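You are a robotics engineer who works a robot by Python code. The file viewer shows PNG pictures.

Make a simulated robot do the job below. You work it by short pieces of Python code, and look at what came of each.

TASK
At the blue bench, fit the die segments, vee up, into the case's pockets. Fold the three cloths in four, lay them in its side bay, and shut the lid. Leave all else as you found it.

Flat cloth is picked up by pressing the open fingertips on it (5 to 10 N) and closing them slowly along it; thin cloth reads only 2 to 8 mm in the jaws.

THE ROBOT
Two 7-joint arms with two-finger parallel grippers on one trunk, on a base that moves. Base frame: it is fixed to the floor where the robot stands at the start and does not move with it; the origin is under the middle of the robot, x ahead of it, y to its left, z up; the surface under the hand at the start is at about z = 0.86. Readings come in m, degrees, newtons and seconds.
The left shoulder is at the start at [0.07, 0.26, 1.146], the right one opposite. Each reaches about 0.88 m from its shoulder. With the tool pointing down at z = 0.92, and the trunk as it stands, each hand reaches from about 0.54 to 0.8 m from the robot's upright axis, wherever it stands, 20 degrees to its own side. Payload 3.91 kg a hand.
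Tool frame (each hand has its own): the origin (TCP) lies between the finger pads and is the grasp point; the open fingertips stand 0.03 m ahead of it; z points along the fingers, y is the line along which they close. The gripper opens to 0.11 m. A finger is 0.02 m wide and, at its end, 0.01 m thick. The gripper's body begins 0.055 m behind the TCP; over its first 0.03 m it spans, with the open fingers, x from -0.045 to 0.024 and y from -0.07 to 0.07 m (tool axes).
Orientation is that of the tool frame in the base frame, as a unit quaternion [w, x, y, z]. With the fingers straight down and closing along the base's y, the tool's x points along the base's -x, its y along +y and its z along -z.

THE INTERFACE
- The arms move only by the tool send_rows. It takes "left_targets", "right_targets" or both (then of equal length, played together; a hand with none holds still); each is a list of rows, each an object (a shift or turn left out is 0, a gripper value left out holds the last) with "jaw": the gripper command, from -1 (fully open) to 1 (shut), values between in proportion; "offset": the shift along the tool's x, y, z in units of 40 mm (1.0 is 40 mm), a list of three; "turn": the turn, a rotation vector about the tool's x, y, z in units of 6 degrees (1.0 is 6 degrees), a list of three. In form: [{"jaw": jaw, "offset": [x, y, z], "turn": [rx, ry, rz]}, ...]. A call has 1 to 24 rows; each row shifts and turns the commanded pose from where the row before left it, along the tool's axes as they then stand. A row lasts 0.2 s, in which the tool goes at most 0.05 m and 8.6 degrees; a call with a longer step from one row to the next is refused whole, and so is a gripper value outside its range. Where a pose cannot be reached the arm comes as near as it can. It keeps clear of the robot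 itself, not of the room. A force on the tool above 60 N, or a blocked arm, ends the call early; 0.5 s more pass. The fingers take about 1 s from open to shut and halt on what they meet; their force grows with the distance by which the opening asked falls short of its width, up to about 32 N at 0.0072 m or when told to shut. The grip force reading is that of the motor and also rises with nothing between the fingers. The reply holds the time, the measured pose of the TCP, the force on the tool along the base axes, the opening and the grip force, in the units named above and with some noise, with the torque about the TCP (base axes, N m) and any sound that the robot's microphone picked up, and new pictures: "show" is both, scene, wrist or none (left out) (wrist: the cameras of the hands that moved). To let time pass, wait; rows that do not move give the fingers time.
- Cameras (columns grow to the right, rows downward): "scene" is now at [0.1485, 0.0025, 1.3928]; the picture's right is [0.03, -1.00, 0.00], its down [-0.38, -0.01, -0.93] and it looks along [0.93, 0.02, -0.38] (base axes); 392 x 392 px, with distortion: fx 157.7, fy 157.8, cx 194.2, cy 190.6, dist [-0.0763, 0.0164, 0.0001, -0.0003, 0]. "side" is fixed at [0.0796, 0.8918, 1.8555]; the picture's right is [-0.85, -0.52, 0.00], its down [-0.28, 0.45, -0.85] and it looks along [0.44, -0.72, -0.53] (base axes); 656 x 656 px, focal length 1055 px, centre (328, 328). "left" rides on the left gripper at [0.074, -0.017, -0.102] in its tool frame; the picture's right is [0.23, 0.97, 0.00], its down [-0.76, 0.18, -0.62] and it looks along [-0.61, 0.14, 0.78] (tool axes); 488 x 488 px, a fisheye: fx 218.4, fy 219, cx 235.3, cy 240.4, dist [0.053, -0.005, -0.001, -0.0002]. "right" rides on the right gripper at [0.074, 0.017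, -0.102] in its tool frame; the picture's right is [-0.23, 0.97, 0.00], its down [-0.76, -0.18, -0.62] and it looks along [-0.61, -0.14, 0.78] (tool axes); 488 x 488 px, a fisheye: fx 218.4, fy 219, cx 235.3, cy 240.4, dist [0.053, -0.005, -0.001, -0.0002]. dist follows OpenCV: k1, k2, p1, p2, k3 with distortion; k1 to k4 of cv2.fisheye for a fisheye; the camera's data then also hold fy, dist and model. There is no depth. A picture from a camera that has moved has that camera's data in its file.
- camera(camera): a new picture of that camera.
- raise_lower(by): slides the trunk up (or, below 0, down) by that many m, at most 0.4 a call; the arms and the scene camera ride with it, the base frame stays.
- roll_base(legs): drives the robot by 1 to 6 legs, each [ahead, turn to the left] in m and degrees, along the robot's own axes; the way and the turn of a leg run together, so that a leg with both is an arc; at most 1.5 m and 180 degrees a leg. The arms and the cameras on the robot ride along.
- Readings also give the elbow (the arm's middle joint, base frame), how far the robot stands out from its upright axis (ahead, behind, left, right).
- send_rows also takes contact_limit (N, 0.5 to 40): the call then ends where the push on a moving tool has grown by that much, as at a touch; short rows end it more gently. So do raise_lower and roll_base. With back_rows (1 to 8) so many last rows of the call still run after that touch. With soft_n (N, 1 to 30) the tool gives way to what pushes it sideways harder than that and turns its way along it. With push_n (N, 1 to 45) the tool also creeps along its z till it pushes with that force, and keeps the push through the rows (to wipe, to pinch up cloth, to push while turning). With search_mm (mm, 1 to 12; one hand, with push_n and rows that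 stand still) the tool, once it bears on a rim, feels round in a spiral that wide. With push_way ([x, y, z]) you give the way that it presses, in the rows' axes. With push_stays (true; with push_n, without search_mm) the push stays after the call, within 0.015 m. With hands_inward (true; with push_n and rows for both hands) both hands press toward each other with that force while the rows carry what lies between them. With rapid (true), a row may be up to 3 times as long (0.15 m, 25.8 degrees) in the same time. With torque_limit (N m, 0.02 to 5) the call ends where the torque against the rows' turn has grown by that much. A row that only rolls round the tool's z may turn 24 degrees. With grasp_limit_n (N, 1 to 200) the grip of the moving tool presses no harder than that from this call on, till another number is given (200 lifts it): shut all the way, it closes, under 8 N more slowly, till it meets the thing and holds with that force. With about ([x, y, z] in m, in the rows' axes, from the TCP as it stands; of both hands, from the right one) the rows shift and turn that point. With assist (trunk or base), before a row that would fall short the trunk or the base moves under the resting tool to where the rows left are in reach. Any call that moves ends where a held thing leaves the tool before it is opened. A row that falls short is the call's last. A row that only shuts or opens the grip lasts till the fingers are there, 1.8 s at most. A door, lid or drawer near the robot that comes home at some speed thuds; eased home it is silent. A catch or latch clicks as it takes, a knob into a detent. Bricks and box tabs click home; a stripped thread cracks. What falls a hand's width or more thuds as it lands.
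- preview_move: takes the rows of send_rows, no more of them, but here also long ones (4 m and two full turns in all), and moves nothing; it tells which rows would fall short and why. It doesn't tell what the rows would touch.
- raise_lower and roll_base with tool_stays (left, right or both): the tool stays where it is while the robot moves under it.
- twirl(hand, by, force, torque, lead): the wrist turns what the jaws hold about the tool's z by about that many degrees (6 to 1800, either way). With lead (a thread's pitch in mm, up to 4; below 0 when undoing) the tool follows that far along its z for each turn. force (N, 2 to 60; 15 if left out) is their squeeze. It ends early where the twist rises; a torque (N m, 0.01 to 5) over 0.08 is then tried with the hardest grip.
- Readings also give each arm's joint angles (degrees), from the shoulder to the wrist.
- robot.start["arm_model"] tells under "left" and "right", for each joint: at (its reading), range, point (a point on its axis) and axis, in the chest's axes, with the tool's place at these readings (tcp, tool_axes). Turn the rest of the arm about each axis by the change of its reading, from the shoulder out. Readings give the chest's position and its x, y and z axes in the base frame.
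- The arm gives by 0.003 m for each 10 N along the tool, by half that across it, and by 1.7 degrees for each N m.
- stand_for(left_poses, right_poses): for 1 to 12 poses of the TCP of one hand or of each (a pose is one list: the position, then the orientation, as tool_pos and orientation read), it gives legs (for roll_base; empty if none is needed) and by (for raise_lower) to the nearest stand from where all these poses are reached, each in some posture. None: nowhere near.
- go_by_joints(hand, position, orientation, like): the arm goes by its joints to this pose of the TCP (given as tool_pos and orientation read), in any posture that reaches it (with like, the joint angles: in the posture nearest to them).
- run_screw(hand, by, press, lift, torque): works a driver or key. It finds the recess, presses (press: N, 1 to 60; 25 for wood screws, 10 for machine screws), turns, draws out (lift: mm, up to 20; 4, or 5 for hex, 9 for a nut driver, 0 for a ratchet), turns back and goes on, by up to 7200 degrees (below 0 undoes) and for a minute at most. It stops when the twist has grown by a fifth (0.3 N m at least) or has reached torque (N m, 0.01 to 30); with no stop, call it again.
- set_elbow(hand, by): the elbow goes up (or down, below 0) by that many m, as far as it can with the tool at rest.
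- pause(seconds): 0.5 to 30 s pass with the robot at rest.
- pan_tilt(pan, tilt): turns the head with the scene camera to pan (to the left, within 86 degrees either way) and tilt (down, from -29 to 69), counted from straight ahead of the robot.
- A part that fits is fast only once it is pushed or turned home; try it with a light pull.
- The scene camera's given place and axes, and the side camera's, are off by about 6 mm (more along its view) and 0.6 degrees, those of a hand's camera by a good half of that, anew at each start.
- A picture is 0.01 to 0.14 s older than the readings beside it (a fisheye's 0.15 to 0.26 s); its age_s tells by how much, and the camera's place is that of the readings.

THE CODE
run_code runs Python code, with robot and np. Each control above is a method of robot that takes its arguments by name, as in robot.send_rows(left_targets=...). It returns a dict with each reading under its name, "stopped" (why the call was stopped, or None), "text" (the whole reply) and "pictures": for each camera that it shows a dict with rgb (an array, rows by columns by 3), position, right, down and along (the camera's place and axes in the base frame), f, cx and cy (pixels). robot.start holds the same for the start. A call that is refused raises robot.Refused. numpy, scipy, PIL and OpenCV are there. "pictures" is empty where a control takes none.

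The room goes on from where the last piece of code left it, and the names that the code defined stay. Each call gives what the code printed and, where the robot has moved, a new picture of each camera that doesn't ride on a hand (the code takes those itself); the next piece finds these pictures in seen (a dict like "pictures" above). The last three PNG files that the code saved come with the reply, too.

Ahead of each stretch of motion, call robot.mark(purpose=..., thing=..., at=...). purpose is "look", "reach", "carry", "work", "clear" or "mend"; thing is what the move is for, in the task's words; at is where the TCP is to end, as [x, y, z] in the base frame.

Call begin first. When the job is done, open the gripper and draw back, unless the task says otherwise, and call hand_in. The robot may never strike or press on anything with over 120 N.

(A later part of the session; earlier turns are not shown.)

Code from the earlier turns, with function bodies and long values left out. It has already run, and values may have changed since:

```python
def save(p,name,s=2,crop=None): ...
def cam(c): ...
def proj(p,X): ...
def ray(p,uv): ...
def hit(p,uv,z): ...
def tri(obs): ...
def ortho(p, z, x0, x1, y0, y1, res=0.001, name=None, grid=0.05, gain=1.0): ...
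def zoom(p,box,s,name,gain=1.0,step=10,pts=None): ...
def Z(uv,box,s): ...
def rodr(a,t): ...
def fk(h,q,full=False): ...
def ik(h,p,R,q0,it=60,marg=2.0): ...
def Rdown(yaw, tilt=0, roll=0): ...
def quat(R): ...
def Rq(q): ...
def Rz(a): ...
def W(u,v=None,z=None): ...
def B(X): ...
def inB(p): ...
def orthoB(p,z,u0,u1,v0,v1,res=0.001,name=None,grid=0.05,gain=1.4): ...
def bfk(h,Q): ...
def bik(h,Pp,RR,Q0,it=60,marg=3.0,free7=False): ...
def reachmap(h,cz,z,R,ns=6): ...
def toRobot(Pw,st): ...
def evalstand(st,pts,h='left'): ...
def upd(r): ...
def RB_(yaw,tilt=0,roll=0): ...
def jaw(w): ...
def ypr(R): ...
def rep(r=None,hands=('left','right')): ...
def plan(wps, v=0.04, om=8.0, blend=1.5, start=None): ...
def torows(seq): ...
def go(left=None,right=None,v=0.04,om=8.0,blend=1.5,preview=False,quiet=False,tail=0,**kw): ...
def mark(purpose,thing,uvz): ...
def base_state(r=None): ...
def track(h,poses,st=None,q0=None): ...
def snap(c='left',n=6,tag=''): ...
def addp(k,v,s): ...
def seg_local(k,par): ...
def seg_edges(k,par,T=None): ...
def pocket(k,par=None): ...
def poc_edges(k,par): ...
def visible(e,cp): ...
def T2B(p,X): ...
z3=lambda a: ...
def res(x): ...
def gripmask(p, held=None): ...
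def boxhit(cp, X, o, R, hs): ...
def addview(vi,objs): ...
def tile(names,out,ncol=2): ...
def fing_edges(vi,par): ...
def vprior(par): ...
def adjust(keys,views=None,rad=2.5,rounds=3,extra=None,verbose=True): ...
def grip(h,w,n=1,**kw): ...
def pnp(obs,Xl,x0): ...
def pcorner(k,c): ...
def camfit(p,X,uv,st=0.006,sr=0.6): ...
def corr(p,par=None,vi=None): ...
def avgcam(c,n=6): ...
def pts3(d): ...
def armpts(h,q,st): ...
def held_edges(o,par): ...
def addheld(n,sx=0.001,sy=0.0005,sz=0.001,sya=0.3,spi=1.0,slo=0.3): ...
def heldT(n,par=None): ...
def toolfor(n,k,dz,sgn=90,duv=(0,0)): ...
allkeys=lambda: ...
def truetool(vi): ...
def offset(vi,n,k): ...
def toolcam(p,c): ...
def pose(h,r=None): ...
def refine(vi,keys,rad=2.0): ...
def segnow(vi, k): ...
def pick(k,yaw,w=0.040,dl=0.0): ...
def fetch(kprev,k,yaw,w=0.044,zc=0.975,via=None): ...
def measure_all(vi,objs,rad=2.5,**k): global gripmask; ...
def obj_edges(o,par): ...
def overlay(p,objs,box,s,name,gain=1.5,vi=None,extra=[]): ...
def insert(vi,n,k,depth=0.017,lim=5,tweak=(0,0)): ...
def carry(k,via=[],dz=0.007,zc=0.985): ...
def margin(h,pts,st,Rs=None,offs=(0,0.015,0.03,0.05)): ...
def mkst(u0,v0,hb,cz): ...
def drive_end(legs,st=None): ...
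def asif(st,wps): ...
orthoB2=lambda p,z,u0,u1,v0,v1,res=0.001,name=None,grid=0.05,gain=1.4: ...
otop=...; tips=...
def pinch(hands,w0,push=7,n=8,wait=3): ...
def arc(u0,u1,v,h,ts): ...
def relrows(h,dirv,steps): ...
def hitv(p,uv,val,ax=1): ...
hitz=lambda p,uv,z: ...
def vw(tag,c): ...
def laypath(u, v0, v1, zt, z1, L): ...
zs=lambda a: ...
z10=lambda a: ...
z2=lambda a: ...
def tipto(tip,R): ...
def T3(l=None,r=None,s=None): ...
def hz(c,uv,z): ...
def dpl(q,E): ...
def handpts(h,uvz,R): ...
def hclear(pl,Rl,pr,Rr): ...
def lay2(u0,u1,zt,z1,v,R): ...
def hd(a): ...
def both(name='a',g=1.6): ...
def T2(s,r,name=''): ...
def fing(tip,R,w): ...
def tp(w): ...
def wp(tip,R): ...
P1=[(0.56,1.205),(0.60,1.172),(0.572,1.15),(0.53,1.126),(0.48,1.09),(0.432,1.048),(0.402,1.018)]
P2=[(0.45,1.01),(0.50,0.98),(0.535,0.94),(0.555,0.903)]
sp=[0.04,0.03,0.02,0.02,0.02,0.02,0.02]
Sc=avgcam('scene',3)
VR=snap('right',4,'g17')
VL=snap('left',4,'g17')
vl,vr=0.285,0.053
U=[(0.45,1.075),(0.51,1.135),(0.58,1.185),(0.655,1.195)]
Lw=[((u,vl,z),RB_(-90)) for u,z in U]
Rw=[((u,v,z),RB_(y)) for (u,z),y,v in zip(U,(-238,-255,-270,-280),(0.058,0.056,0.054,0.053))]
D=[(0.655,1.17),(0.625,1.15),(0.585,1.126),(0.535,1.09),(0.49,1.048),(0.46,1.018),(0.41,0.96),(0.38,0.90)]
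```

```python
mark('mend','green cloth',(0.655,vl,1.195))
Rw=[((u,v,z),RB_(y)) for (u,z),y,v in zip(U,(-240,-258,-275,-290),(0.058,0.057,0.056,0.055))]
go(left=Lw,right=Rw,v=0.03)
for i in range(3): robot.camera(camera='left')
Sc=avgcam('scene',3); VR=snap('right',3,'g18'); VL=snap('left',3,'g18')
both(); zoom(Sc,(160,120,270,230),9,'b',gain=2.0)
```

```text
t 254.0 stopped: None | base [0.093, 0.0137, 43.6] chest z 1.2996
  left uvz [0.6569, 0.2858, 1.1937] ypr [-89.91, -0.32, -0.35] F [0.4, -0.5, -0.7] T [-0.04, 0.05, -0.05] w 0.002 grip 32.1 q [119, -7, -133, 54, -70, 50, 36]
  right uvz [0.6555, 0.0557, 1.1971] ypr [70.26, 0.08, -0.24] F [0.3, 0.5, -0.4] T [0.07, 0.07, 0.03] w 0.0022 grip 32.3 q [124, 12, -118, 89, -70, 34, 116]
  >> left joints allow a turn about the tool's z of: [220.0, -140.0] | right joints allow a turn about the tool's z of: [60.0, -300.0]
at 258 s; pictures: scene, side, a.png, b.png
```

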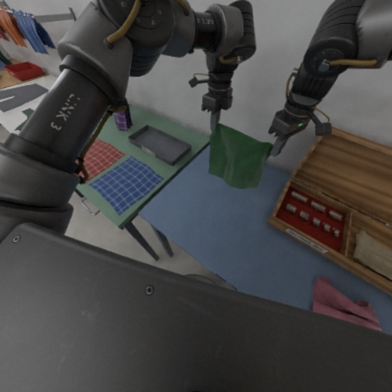

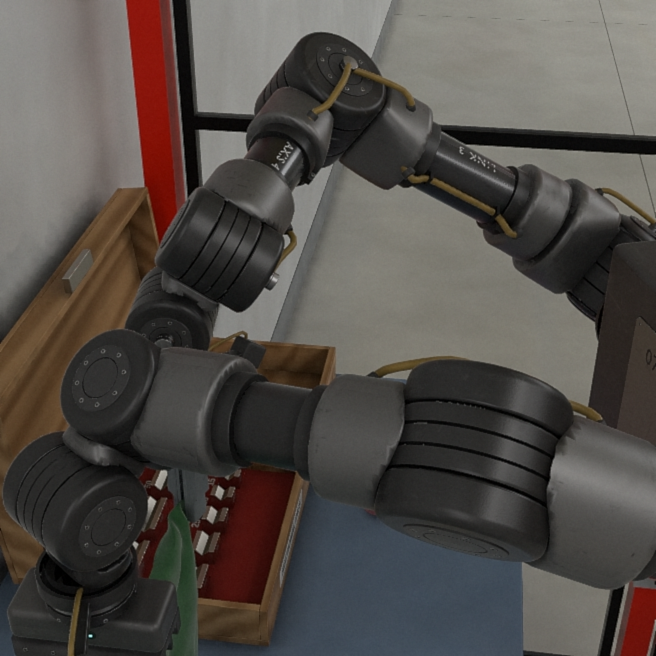

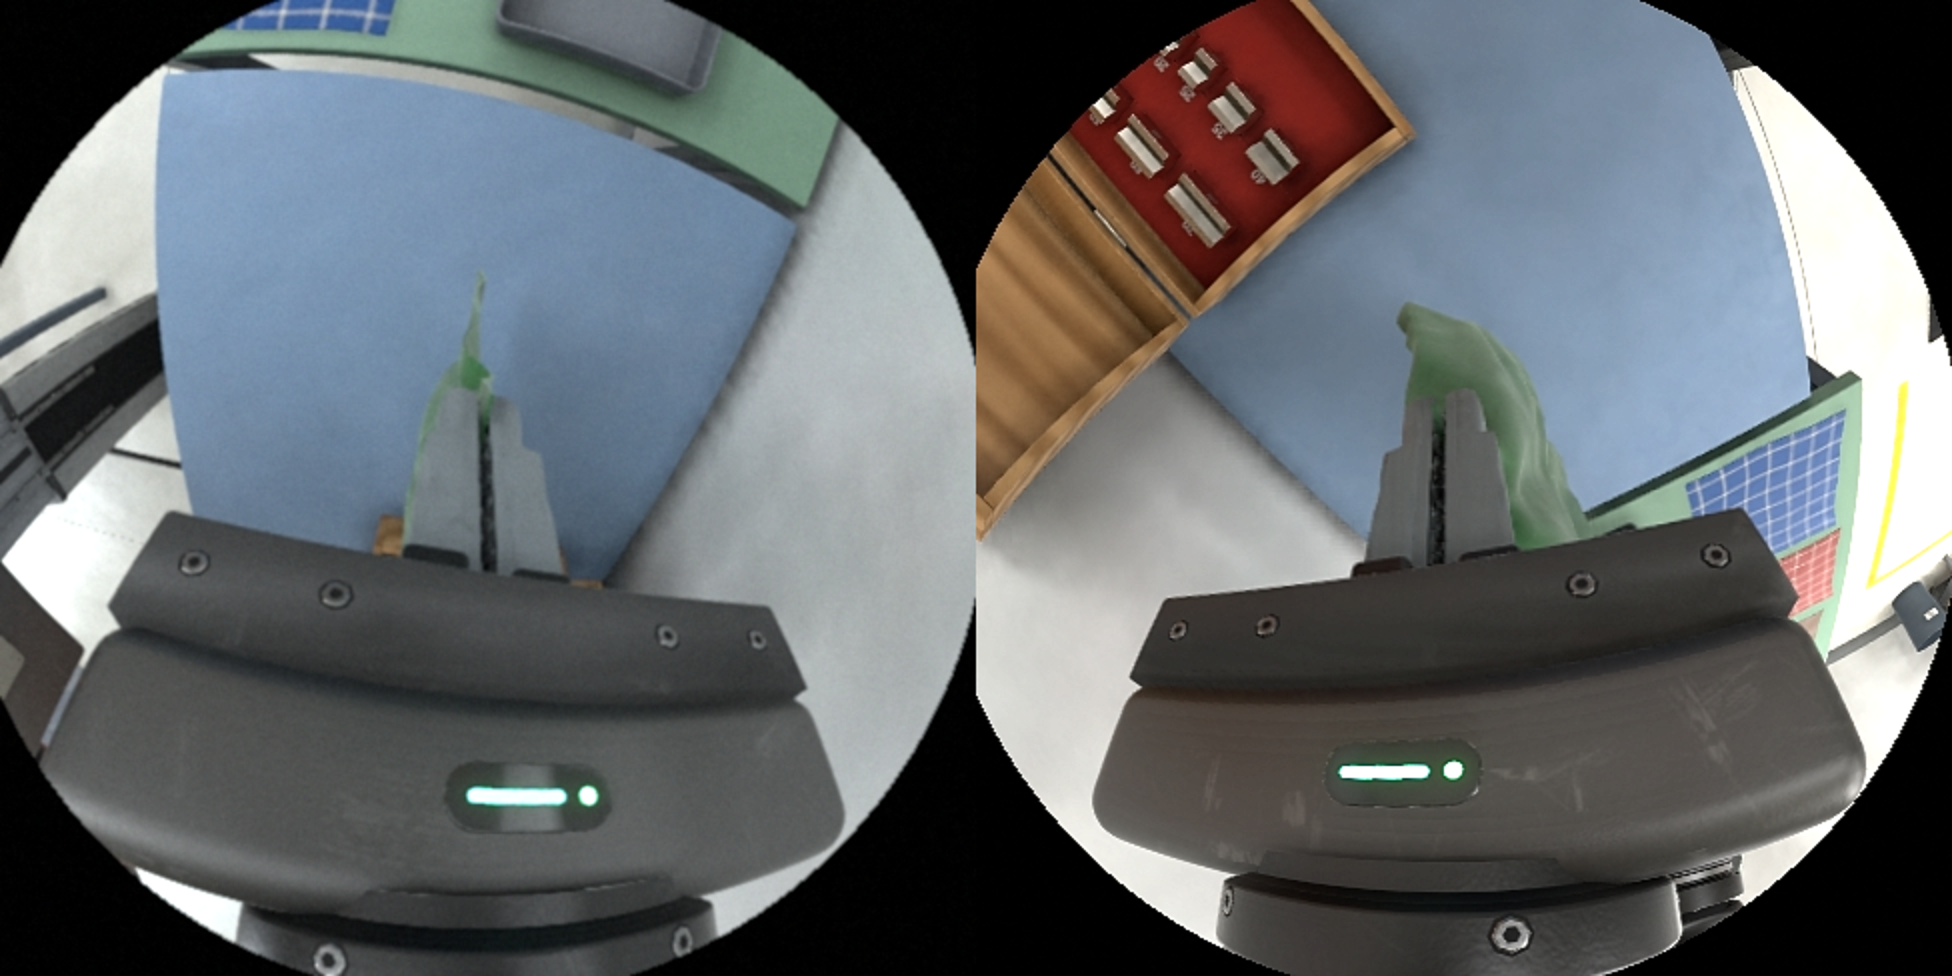

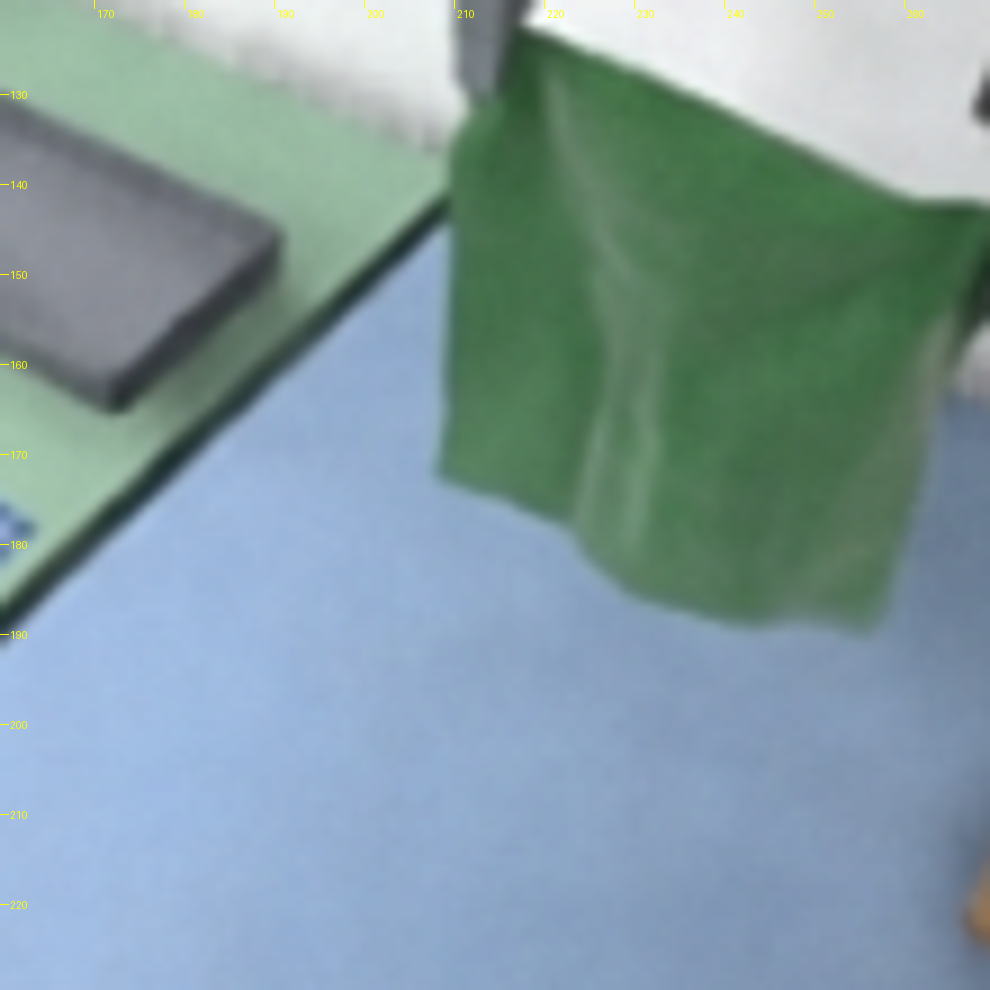

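```python
S=avgcam('side',4); Sc=avgcam('scene',6); VR=snap('right',6,'g18')
zoom(VR,(195,135,315,280),8,'a',gain=2.2); zoom(Sc,(200,115,300,200),11,'b',gain=2.0); zoom(S,(130,470,230,656),6,'c',gain=2.5)
```

```text
at 258 s; pictures: a.png, b.png, c.png
```

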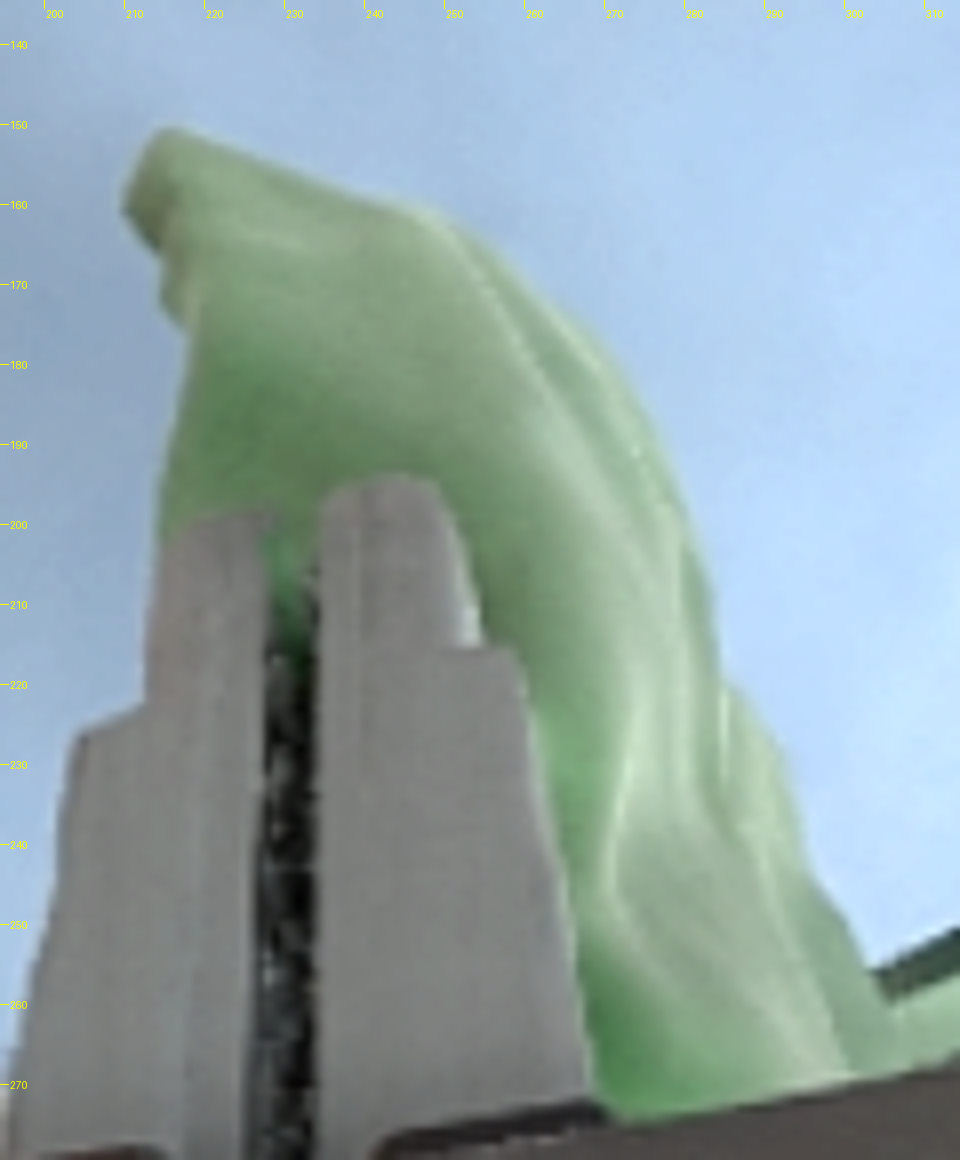

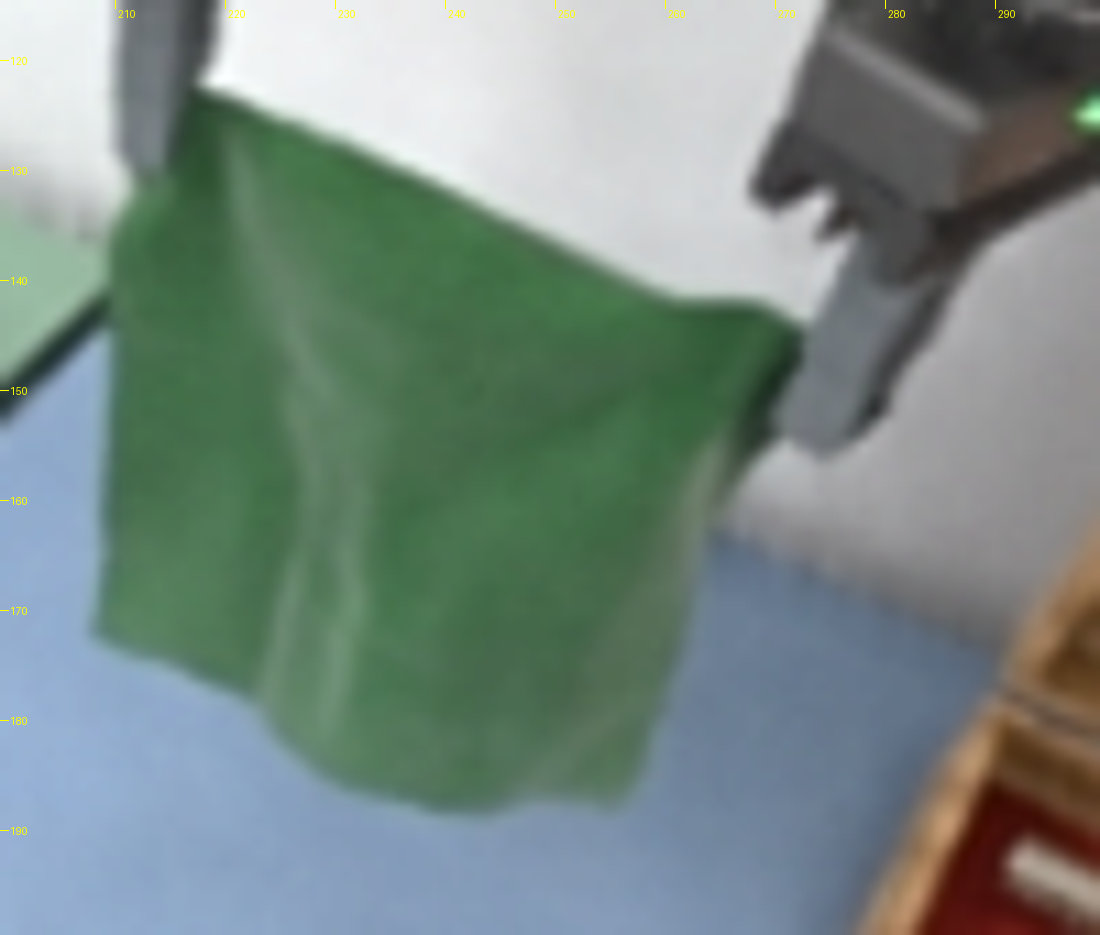

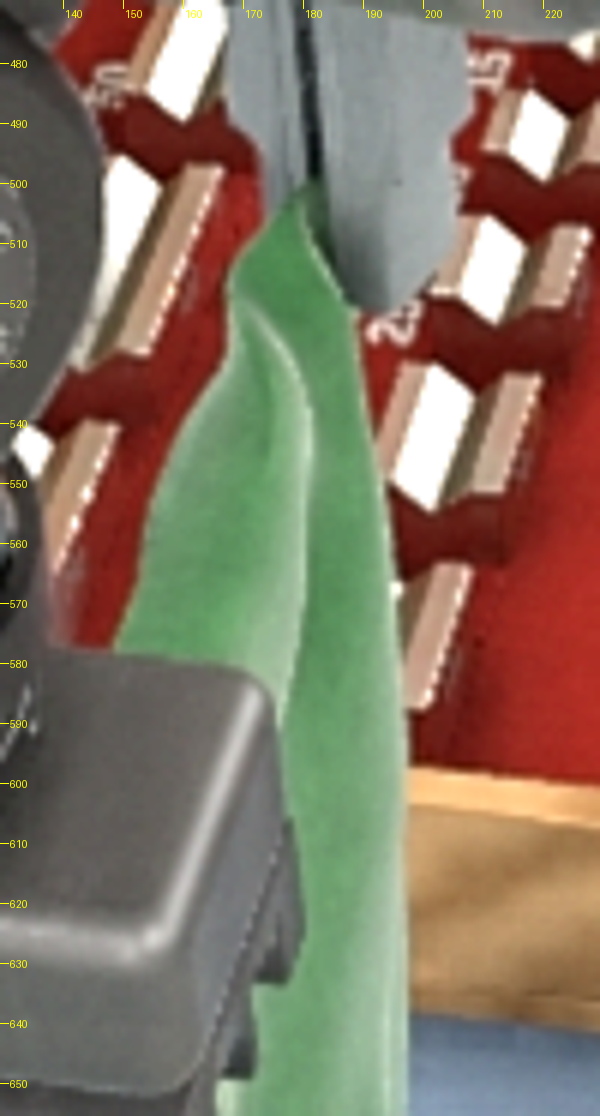

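```python
D=[(0.662,1.174),(0.632,1.149),(0.592,1.116),(0.542,1.068),(0.482,1.005),(0.422,0.94),(0.378,0.899)]
rolls=[0,0,0,4,10,16,22]
Lw=[(tipto((u,0.287,z-0.03),RB_(-90,0,a)),RB_(-90,0,a),None,0.02) for (u,z),a in zip(D,rolls)]
Rw=[((u+du,0.056,z-dz),RB_(y),None,0.02) for (u,z),y,dz,du in zip(D,(-290,-290,-290,-288,-285,-283,-280),(0.008,0.014,0.016,0.016,0.014,0.008,0),(0,0.002,0.004,0.006,0.008,0.012,0.018))]
r=go(left=Lw,right=Rw,preview=True)
if 'every row' in r['text']:
    mark('work','green cloth',Lw[-1][0])
    go(left=Lw,right=Rw)
    Sc=avgcam('scene',4); VR=snap('right',4,'g19'); VL=snap('left',4,'g19')
    both(); otop(VL,0.863,(0.5,0.17),0.17,'t1',res=0.0004,gain=1.8); otop(VR,0.863,(0.5,0.15),0.17,'t2',res=0.0004,gain=1.8); tile(['t1','t2'],'b'); zoom(Sc,(160,165,270,275),9,'c',gain=2.0)
```

```text
24 rows; every row is in reach
t 263.3 stopped: None | base [0.093, 0.0137, 43.6] chest z 1.3016
  left uvz [0.3677, 0.2868, 0.896] ypr [-89.96, -0.11, 21.98] F [0.3, -0.6, -0.1] T [-0.02, 0.03, -0.04] w 0.002 grip 32.2 q [84, 28, -127, 134, -56, -53, 74]
  right uvz [0.3977, 0.0575, 0.8996] ypr [79.68, -0.09, -0.07] F [0.1, 0.4, -0.1] T [0.1, 0.03, -0.02] w 0.0022 grip 32.2 q [90, -7, -123, 120, -61, -16, 154]
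  >> left joints allow a turn about the tool's z of: [240.0, -100.0] | right joints allow a turn about the tool's z of: [20.0, -330.0]
at 263 s; pictures: scene, side, a.png, b.png, c.png
```

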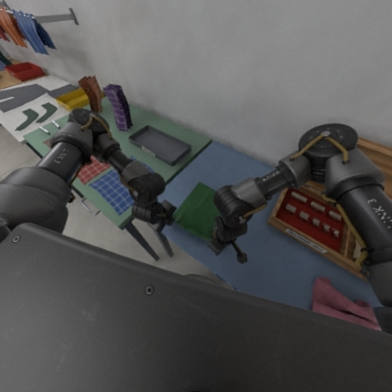

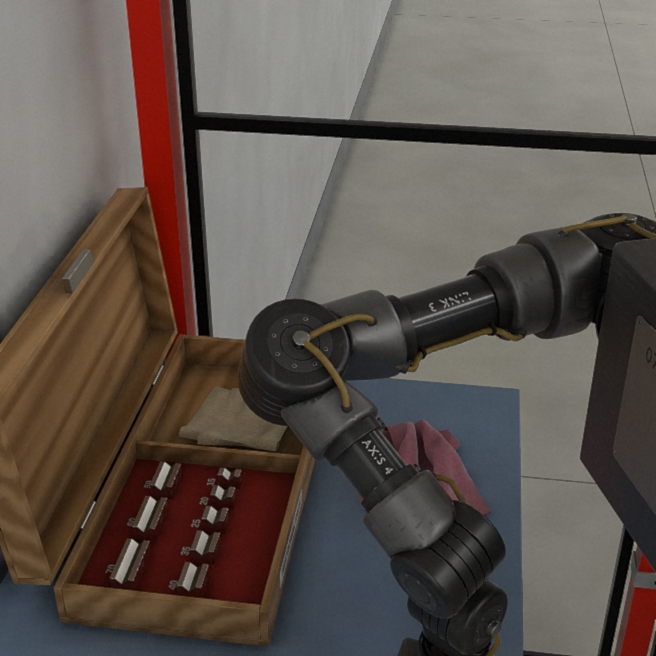

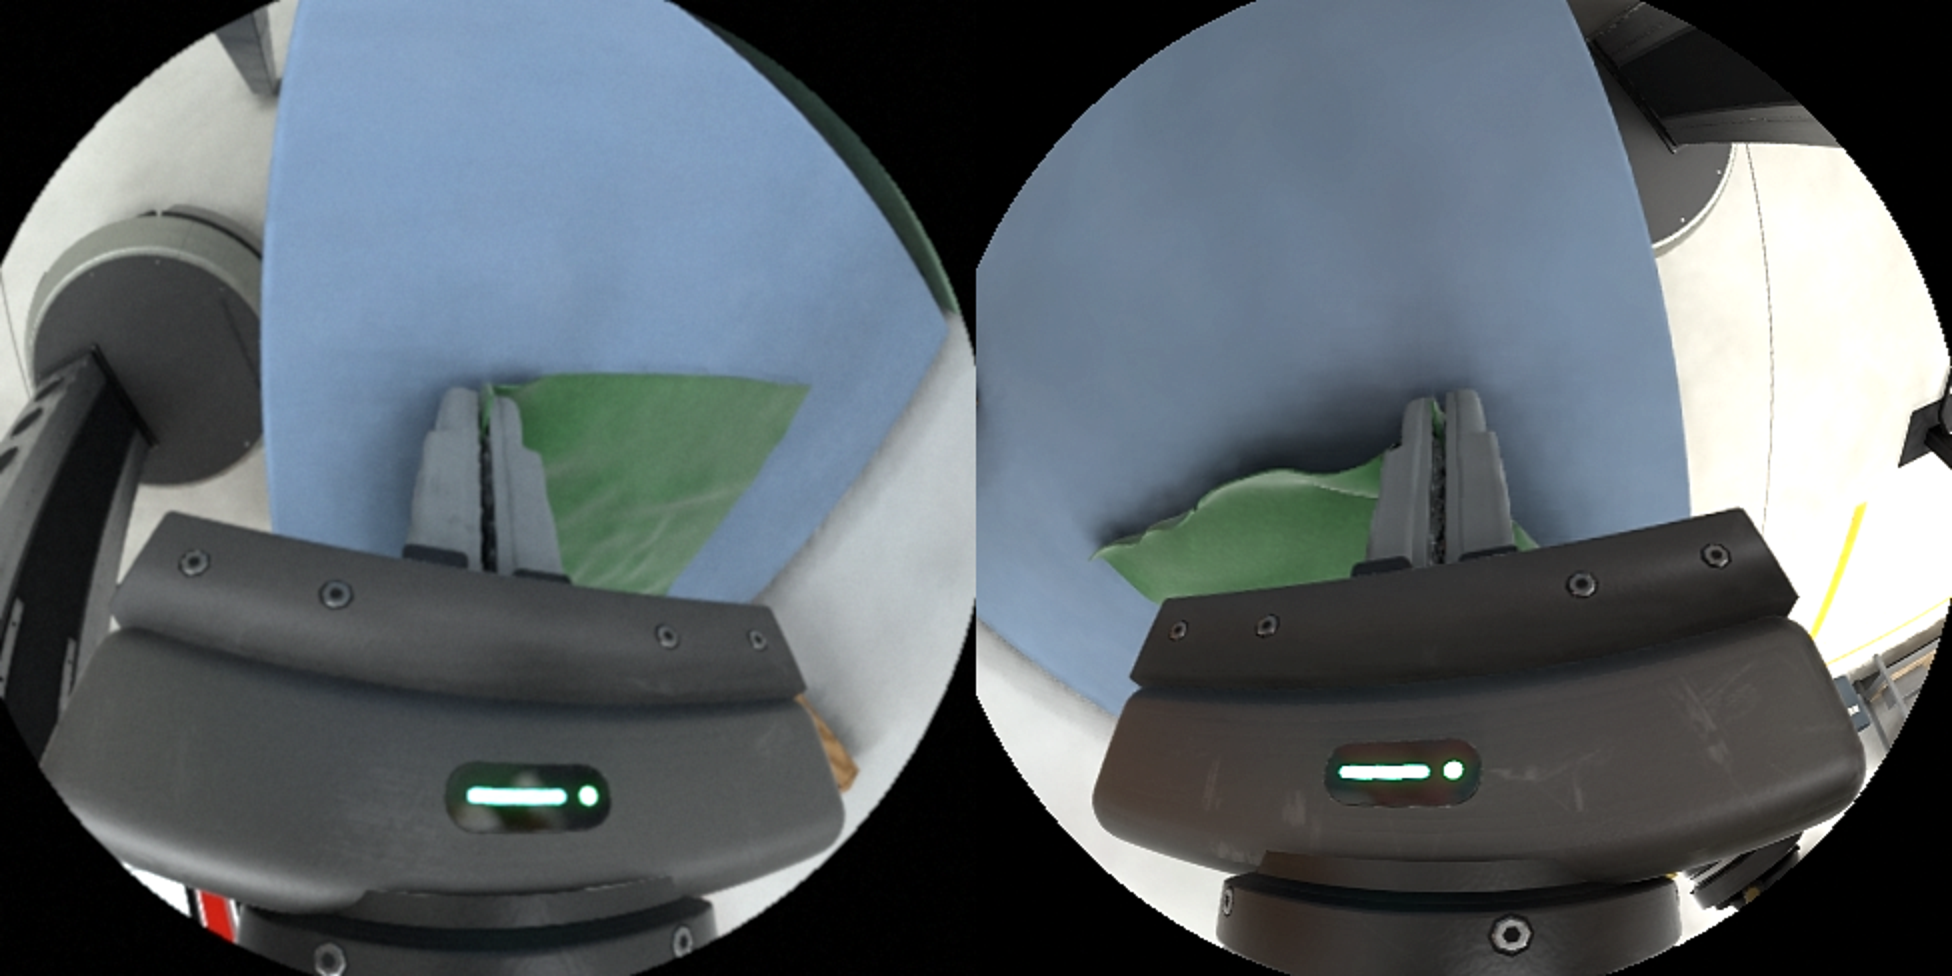

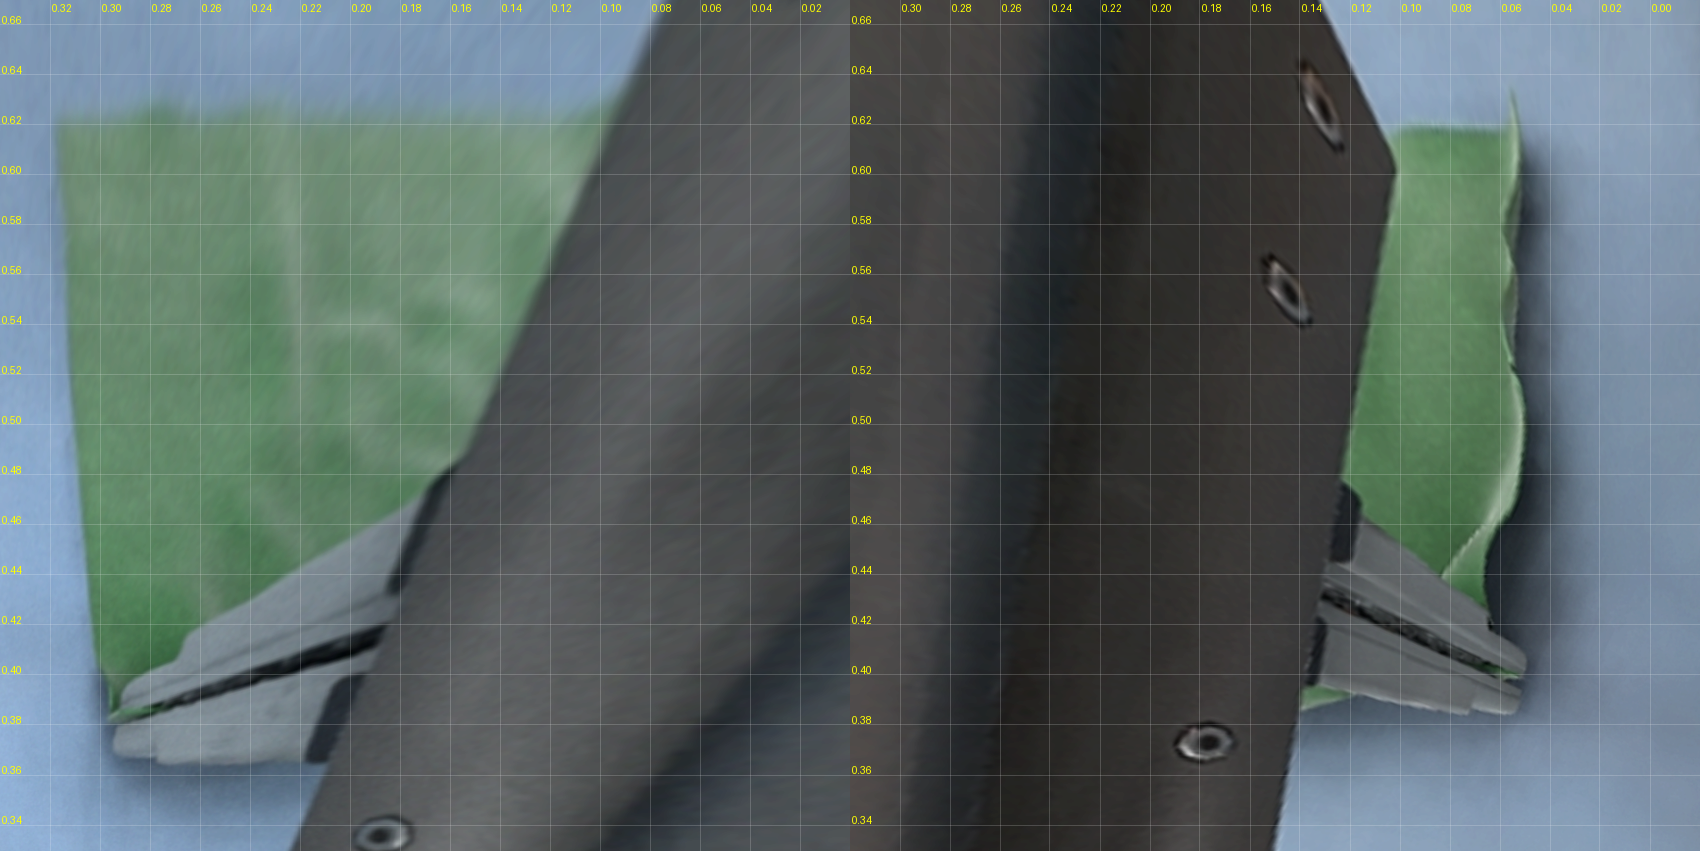

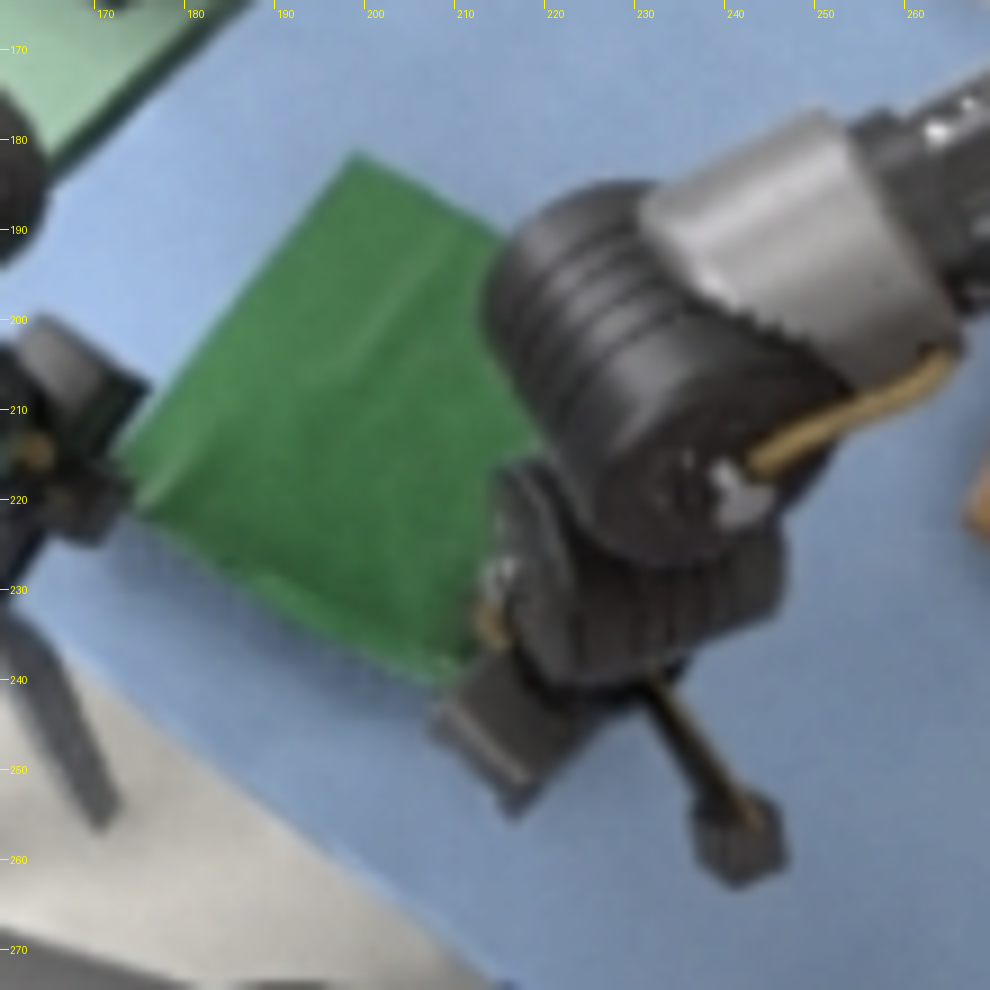

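```python
mark('clear','green cloth',(0.49,0.295,0.97))
pl=B(pose('left')[0]); pr=B(pose('right')[0])
Lw=[(pl+[0,0,0.003],None,0.028,0.001),(pl+[-0.012,0.004,0.014],None,0.034,0.008),(pl+[-0.014,0.008,0.05],RB_(-90,0,14),0.046,0.02),((0.485,0.298,0.975),RB_(-90))]
Rw=[(pr+[0,-0.001,0.002],None,0.034,0.001),(pr+[-0.004,-0.014,0.012],None,0.044,0.008),(pr+[-0.006,-0.028,0.055],RB_(-277),0.046,0.02),((0.48,0.04,0.975),RB_(-270))]
go(left=Lw,right=Rw,v=0.035)
Sc=avgcam('scene',4); VR=snap('right',5,'g20'); VL=snap('left',5,'g20')
both(); otop(VL,0.863,(0.49,0.17),0.17,'t1',res=0.0004,gain=1.8,polys=tips(VL)); otop(VR,0.863,(0.49,0.15),0.17,'t2',res=0.0004,gain=1.8,polys=tips(VR)); tile(['t1','t2'],'b'); zoom(Sc,(160,165,270,275),9,'c',gain=2.0)
```

```text
t 266.8 stopped: None | base [0.093, 0.0137, 43.6] chest z 1.3
  left uvz [0.4852, 0.2982, 0.9759] ypr [-90.07, 0.19, 0.13] F [0.3, 0.1, -0.4] T [-0.01, 0.03, 0.0] w 0.0459 grip 0.0 q [101, 20, -121, 108, -61, 2, 64]
  right uvz [0.4809, 0.0409, 0.9762] ypr [90.34, 0.35, 0.09] F [0.1, -0.4, -0.1] T [0.06, 0.01, -0.01] w 0.0442 grip 0.0 q [101, 6, -119, 122, -60, -4, 132]
  >> left joints allow a turn about the tool's z of: [240.0, -110.0] | right joints allow a turn about the tool's z of: [40.0, -310.0]
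at 267 s; pictures: scene, side, a.png, b.png, c.png
```

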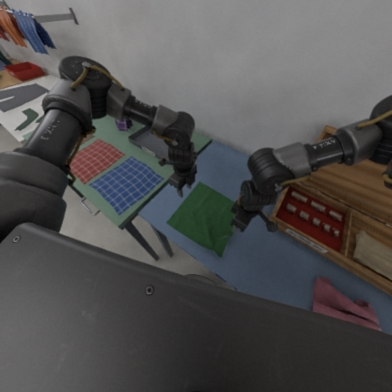

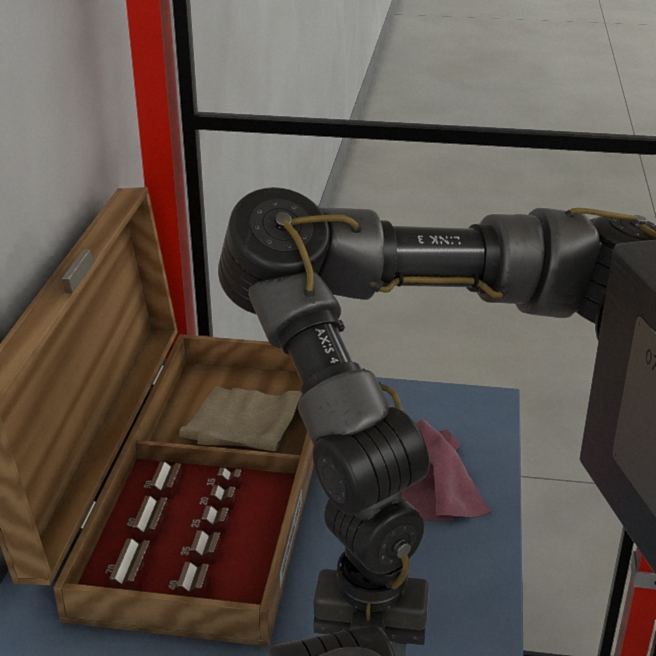

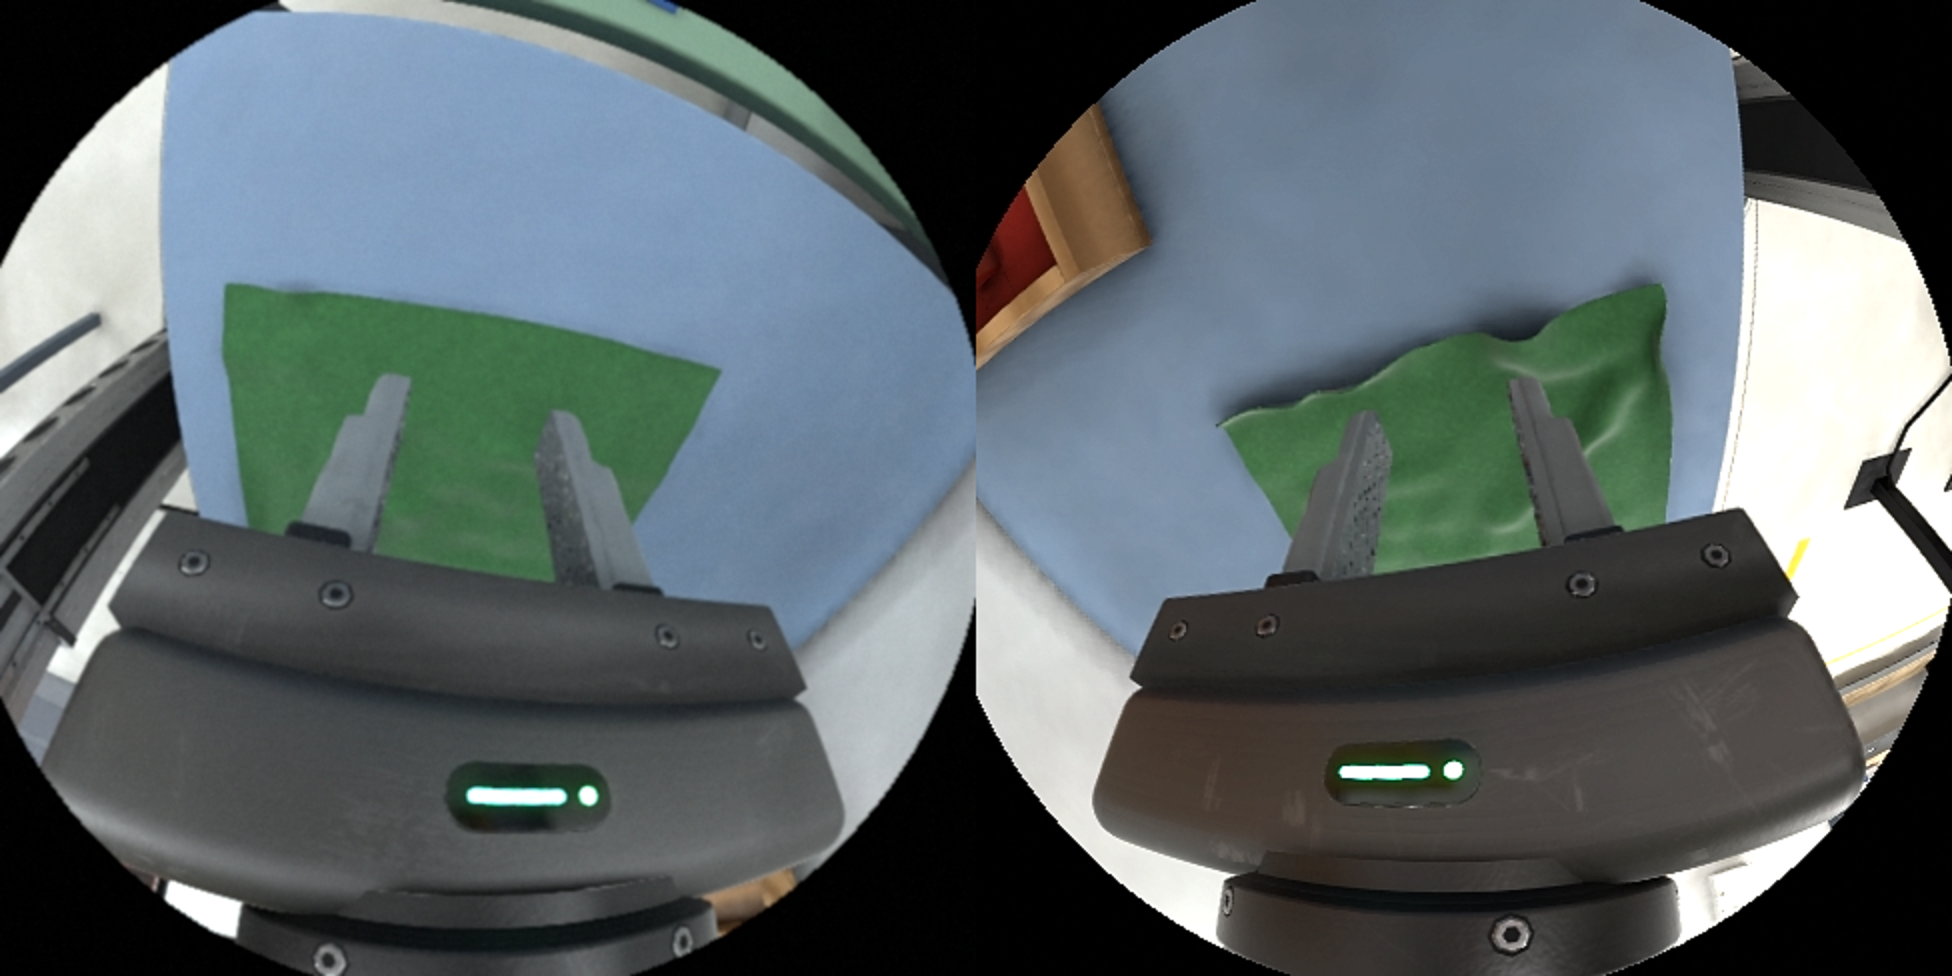

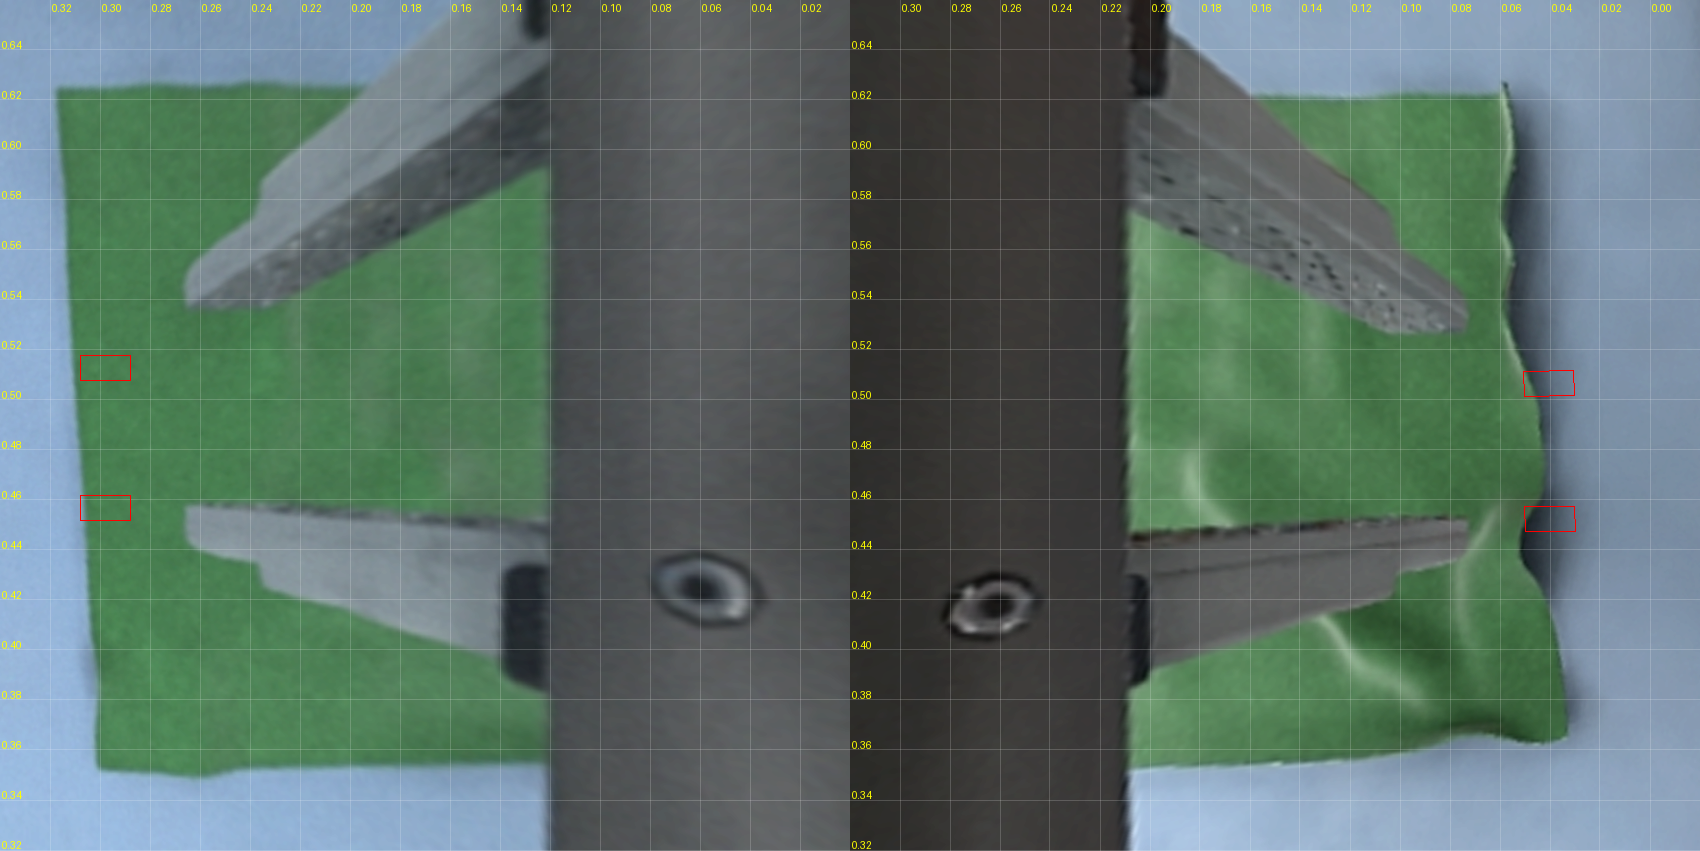

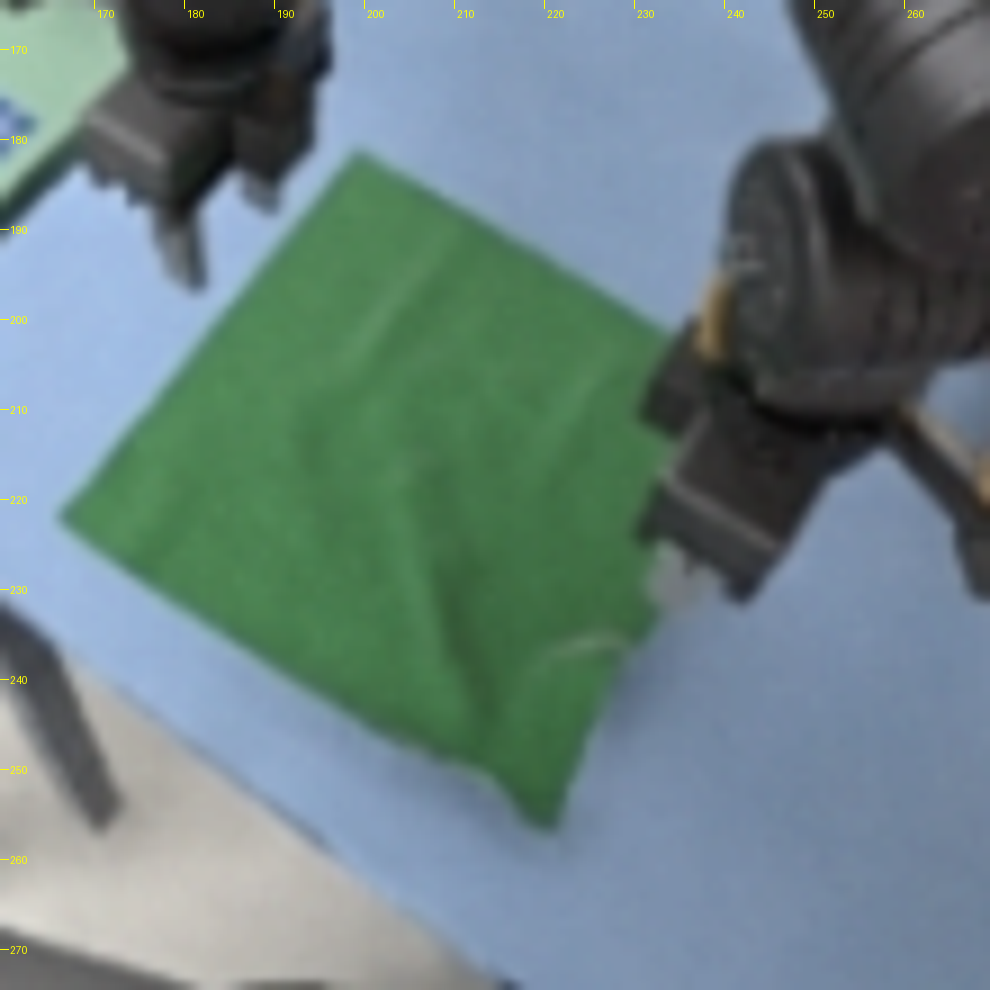

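```python
mark('reach','green cloth',(0.4885,0.295,0.892))
go(left=[((0.4885,0.295,0.92),RB_(-88.5),0.046),((0.4885,0.295,0.905),None,None,0.012),((0.4885,0.295,0.8955),None,None,0.008)],
   right=[((0.487,0.072,0.925),RB_(-269),0.046),((0.487,0.064,0.904),None,None,0.012),((0.487,0.0555,0.8955),None,None,0.008)],v=0.03)
VR=snap('right',2,'g21'); VL=snap('left',2,'g21'); zoom(VL,(110,120,380,290),3,'t1',gain=1.8); zoom(VR,(110,120,380,290),3,'t2',gain=1.8); tile(['t1','t2'],'a')
```

```text
t 268.7 stopped: None | base [0.093, 0.0137, 43.6] chest z 1.3002
  left uvz [0.4892, 0.2957, 0.8948] ypr [-88.67, -0.35, -0.09] F [0.4, 0.0, -0.3] T [0.0, 0.05, 0.01] w 0.0459 grip 0.1 q [92, 16, -125, 99, -56, -4, 61]
  right uvz [0.4888, 0.0557, 0.8961] ypr [90.91, -0.13, -0.22] F [0.1, -0.2, 0.1] T [0.02, 0.03, -0.01] w 0.0442 grip 0.2 q [91, 3, -124, 110, -58, -10, 124]
  >> left joints allow a turn about the tool's z of: [240.0, -120.0] | right joints allow a turn about the tool's z of: [50.0, -300.0]
at 269 s; pictures: scene, side, a.png
```

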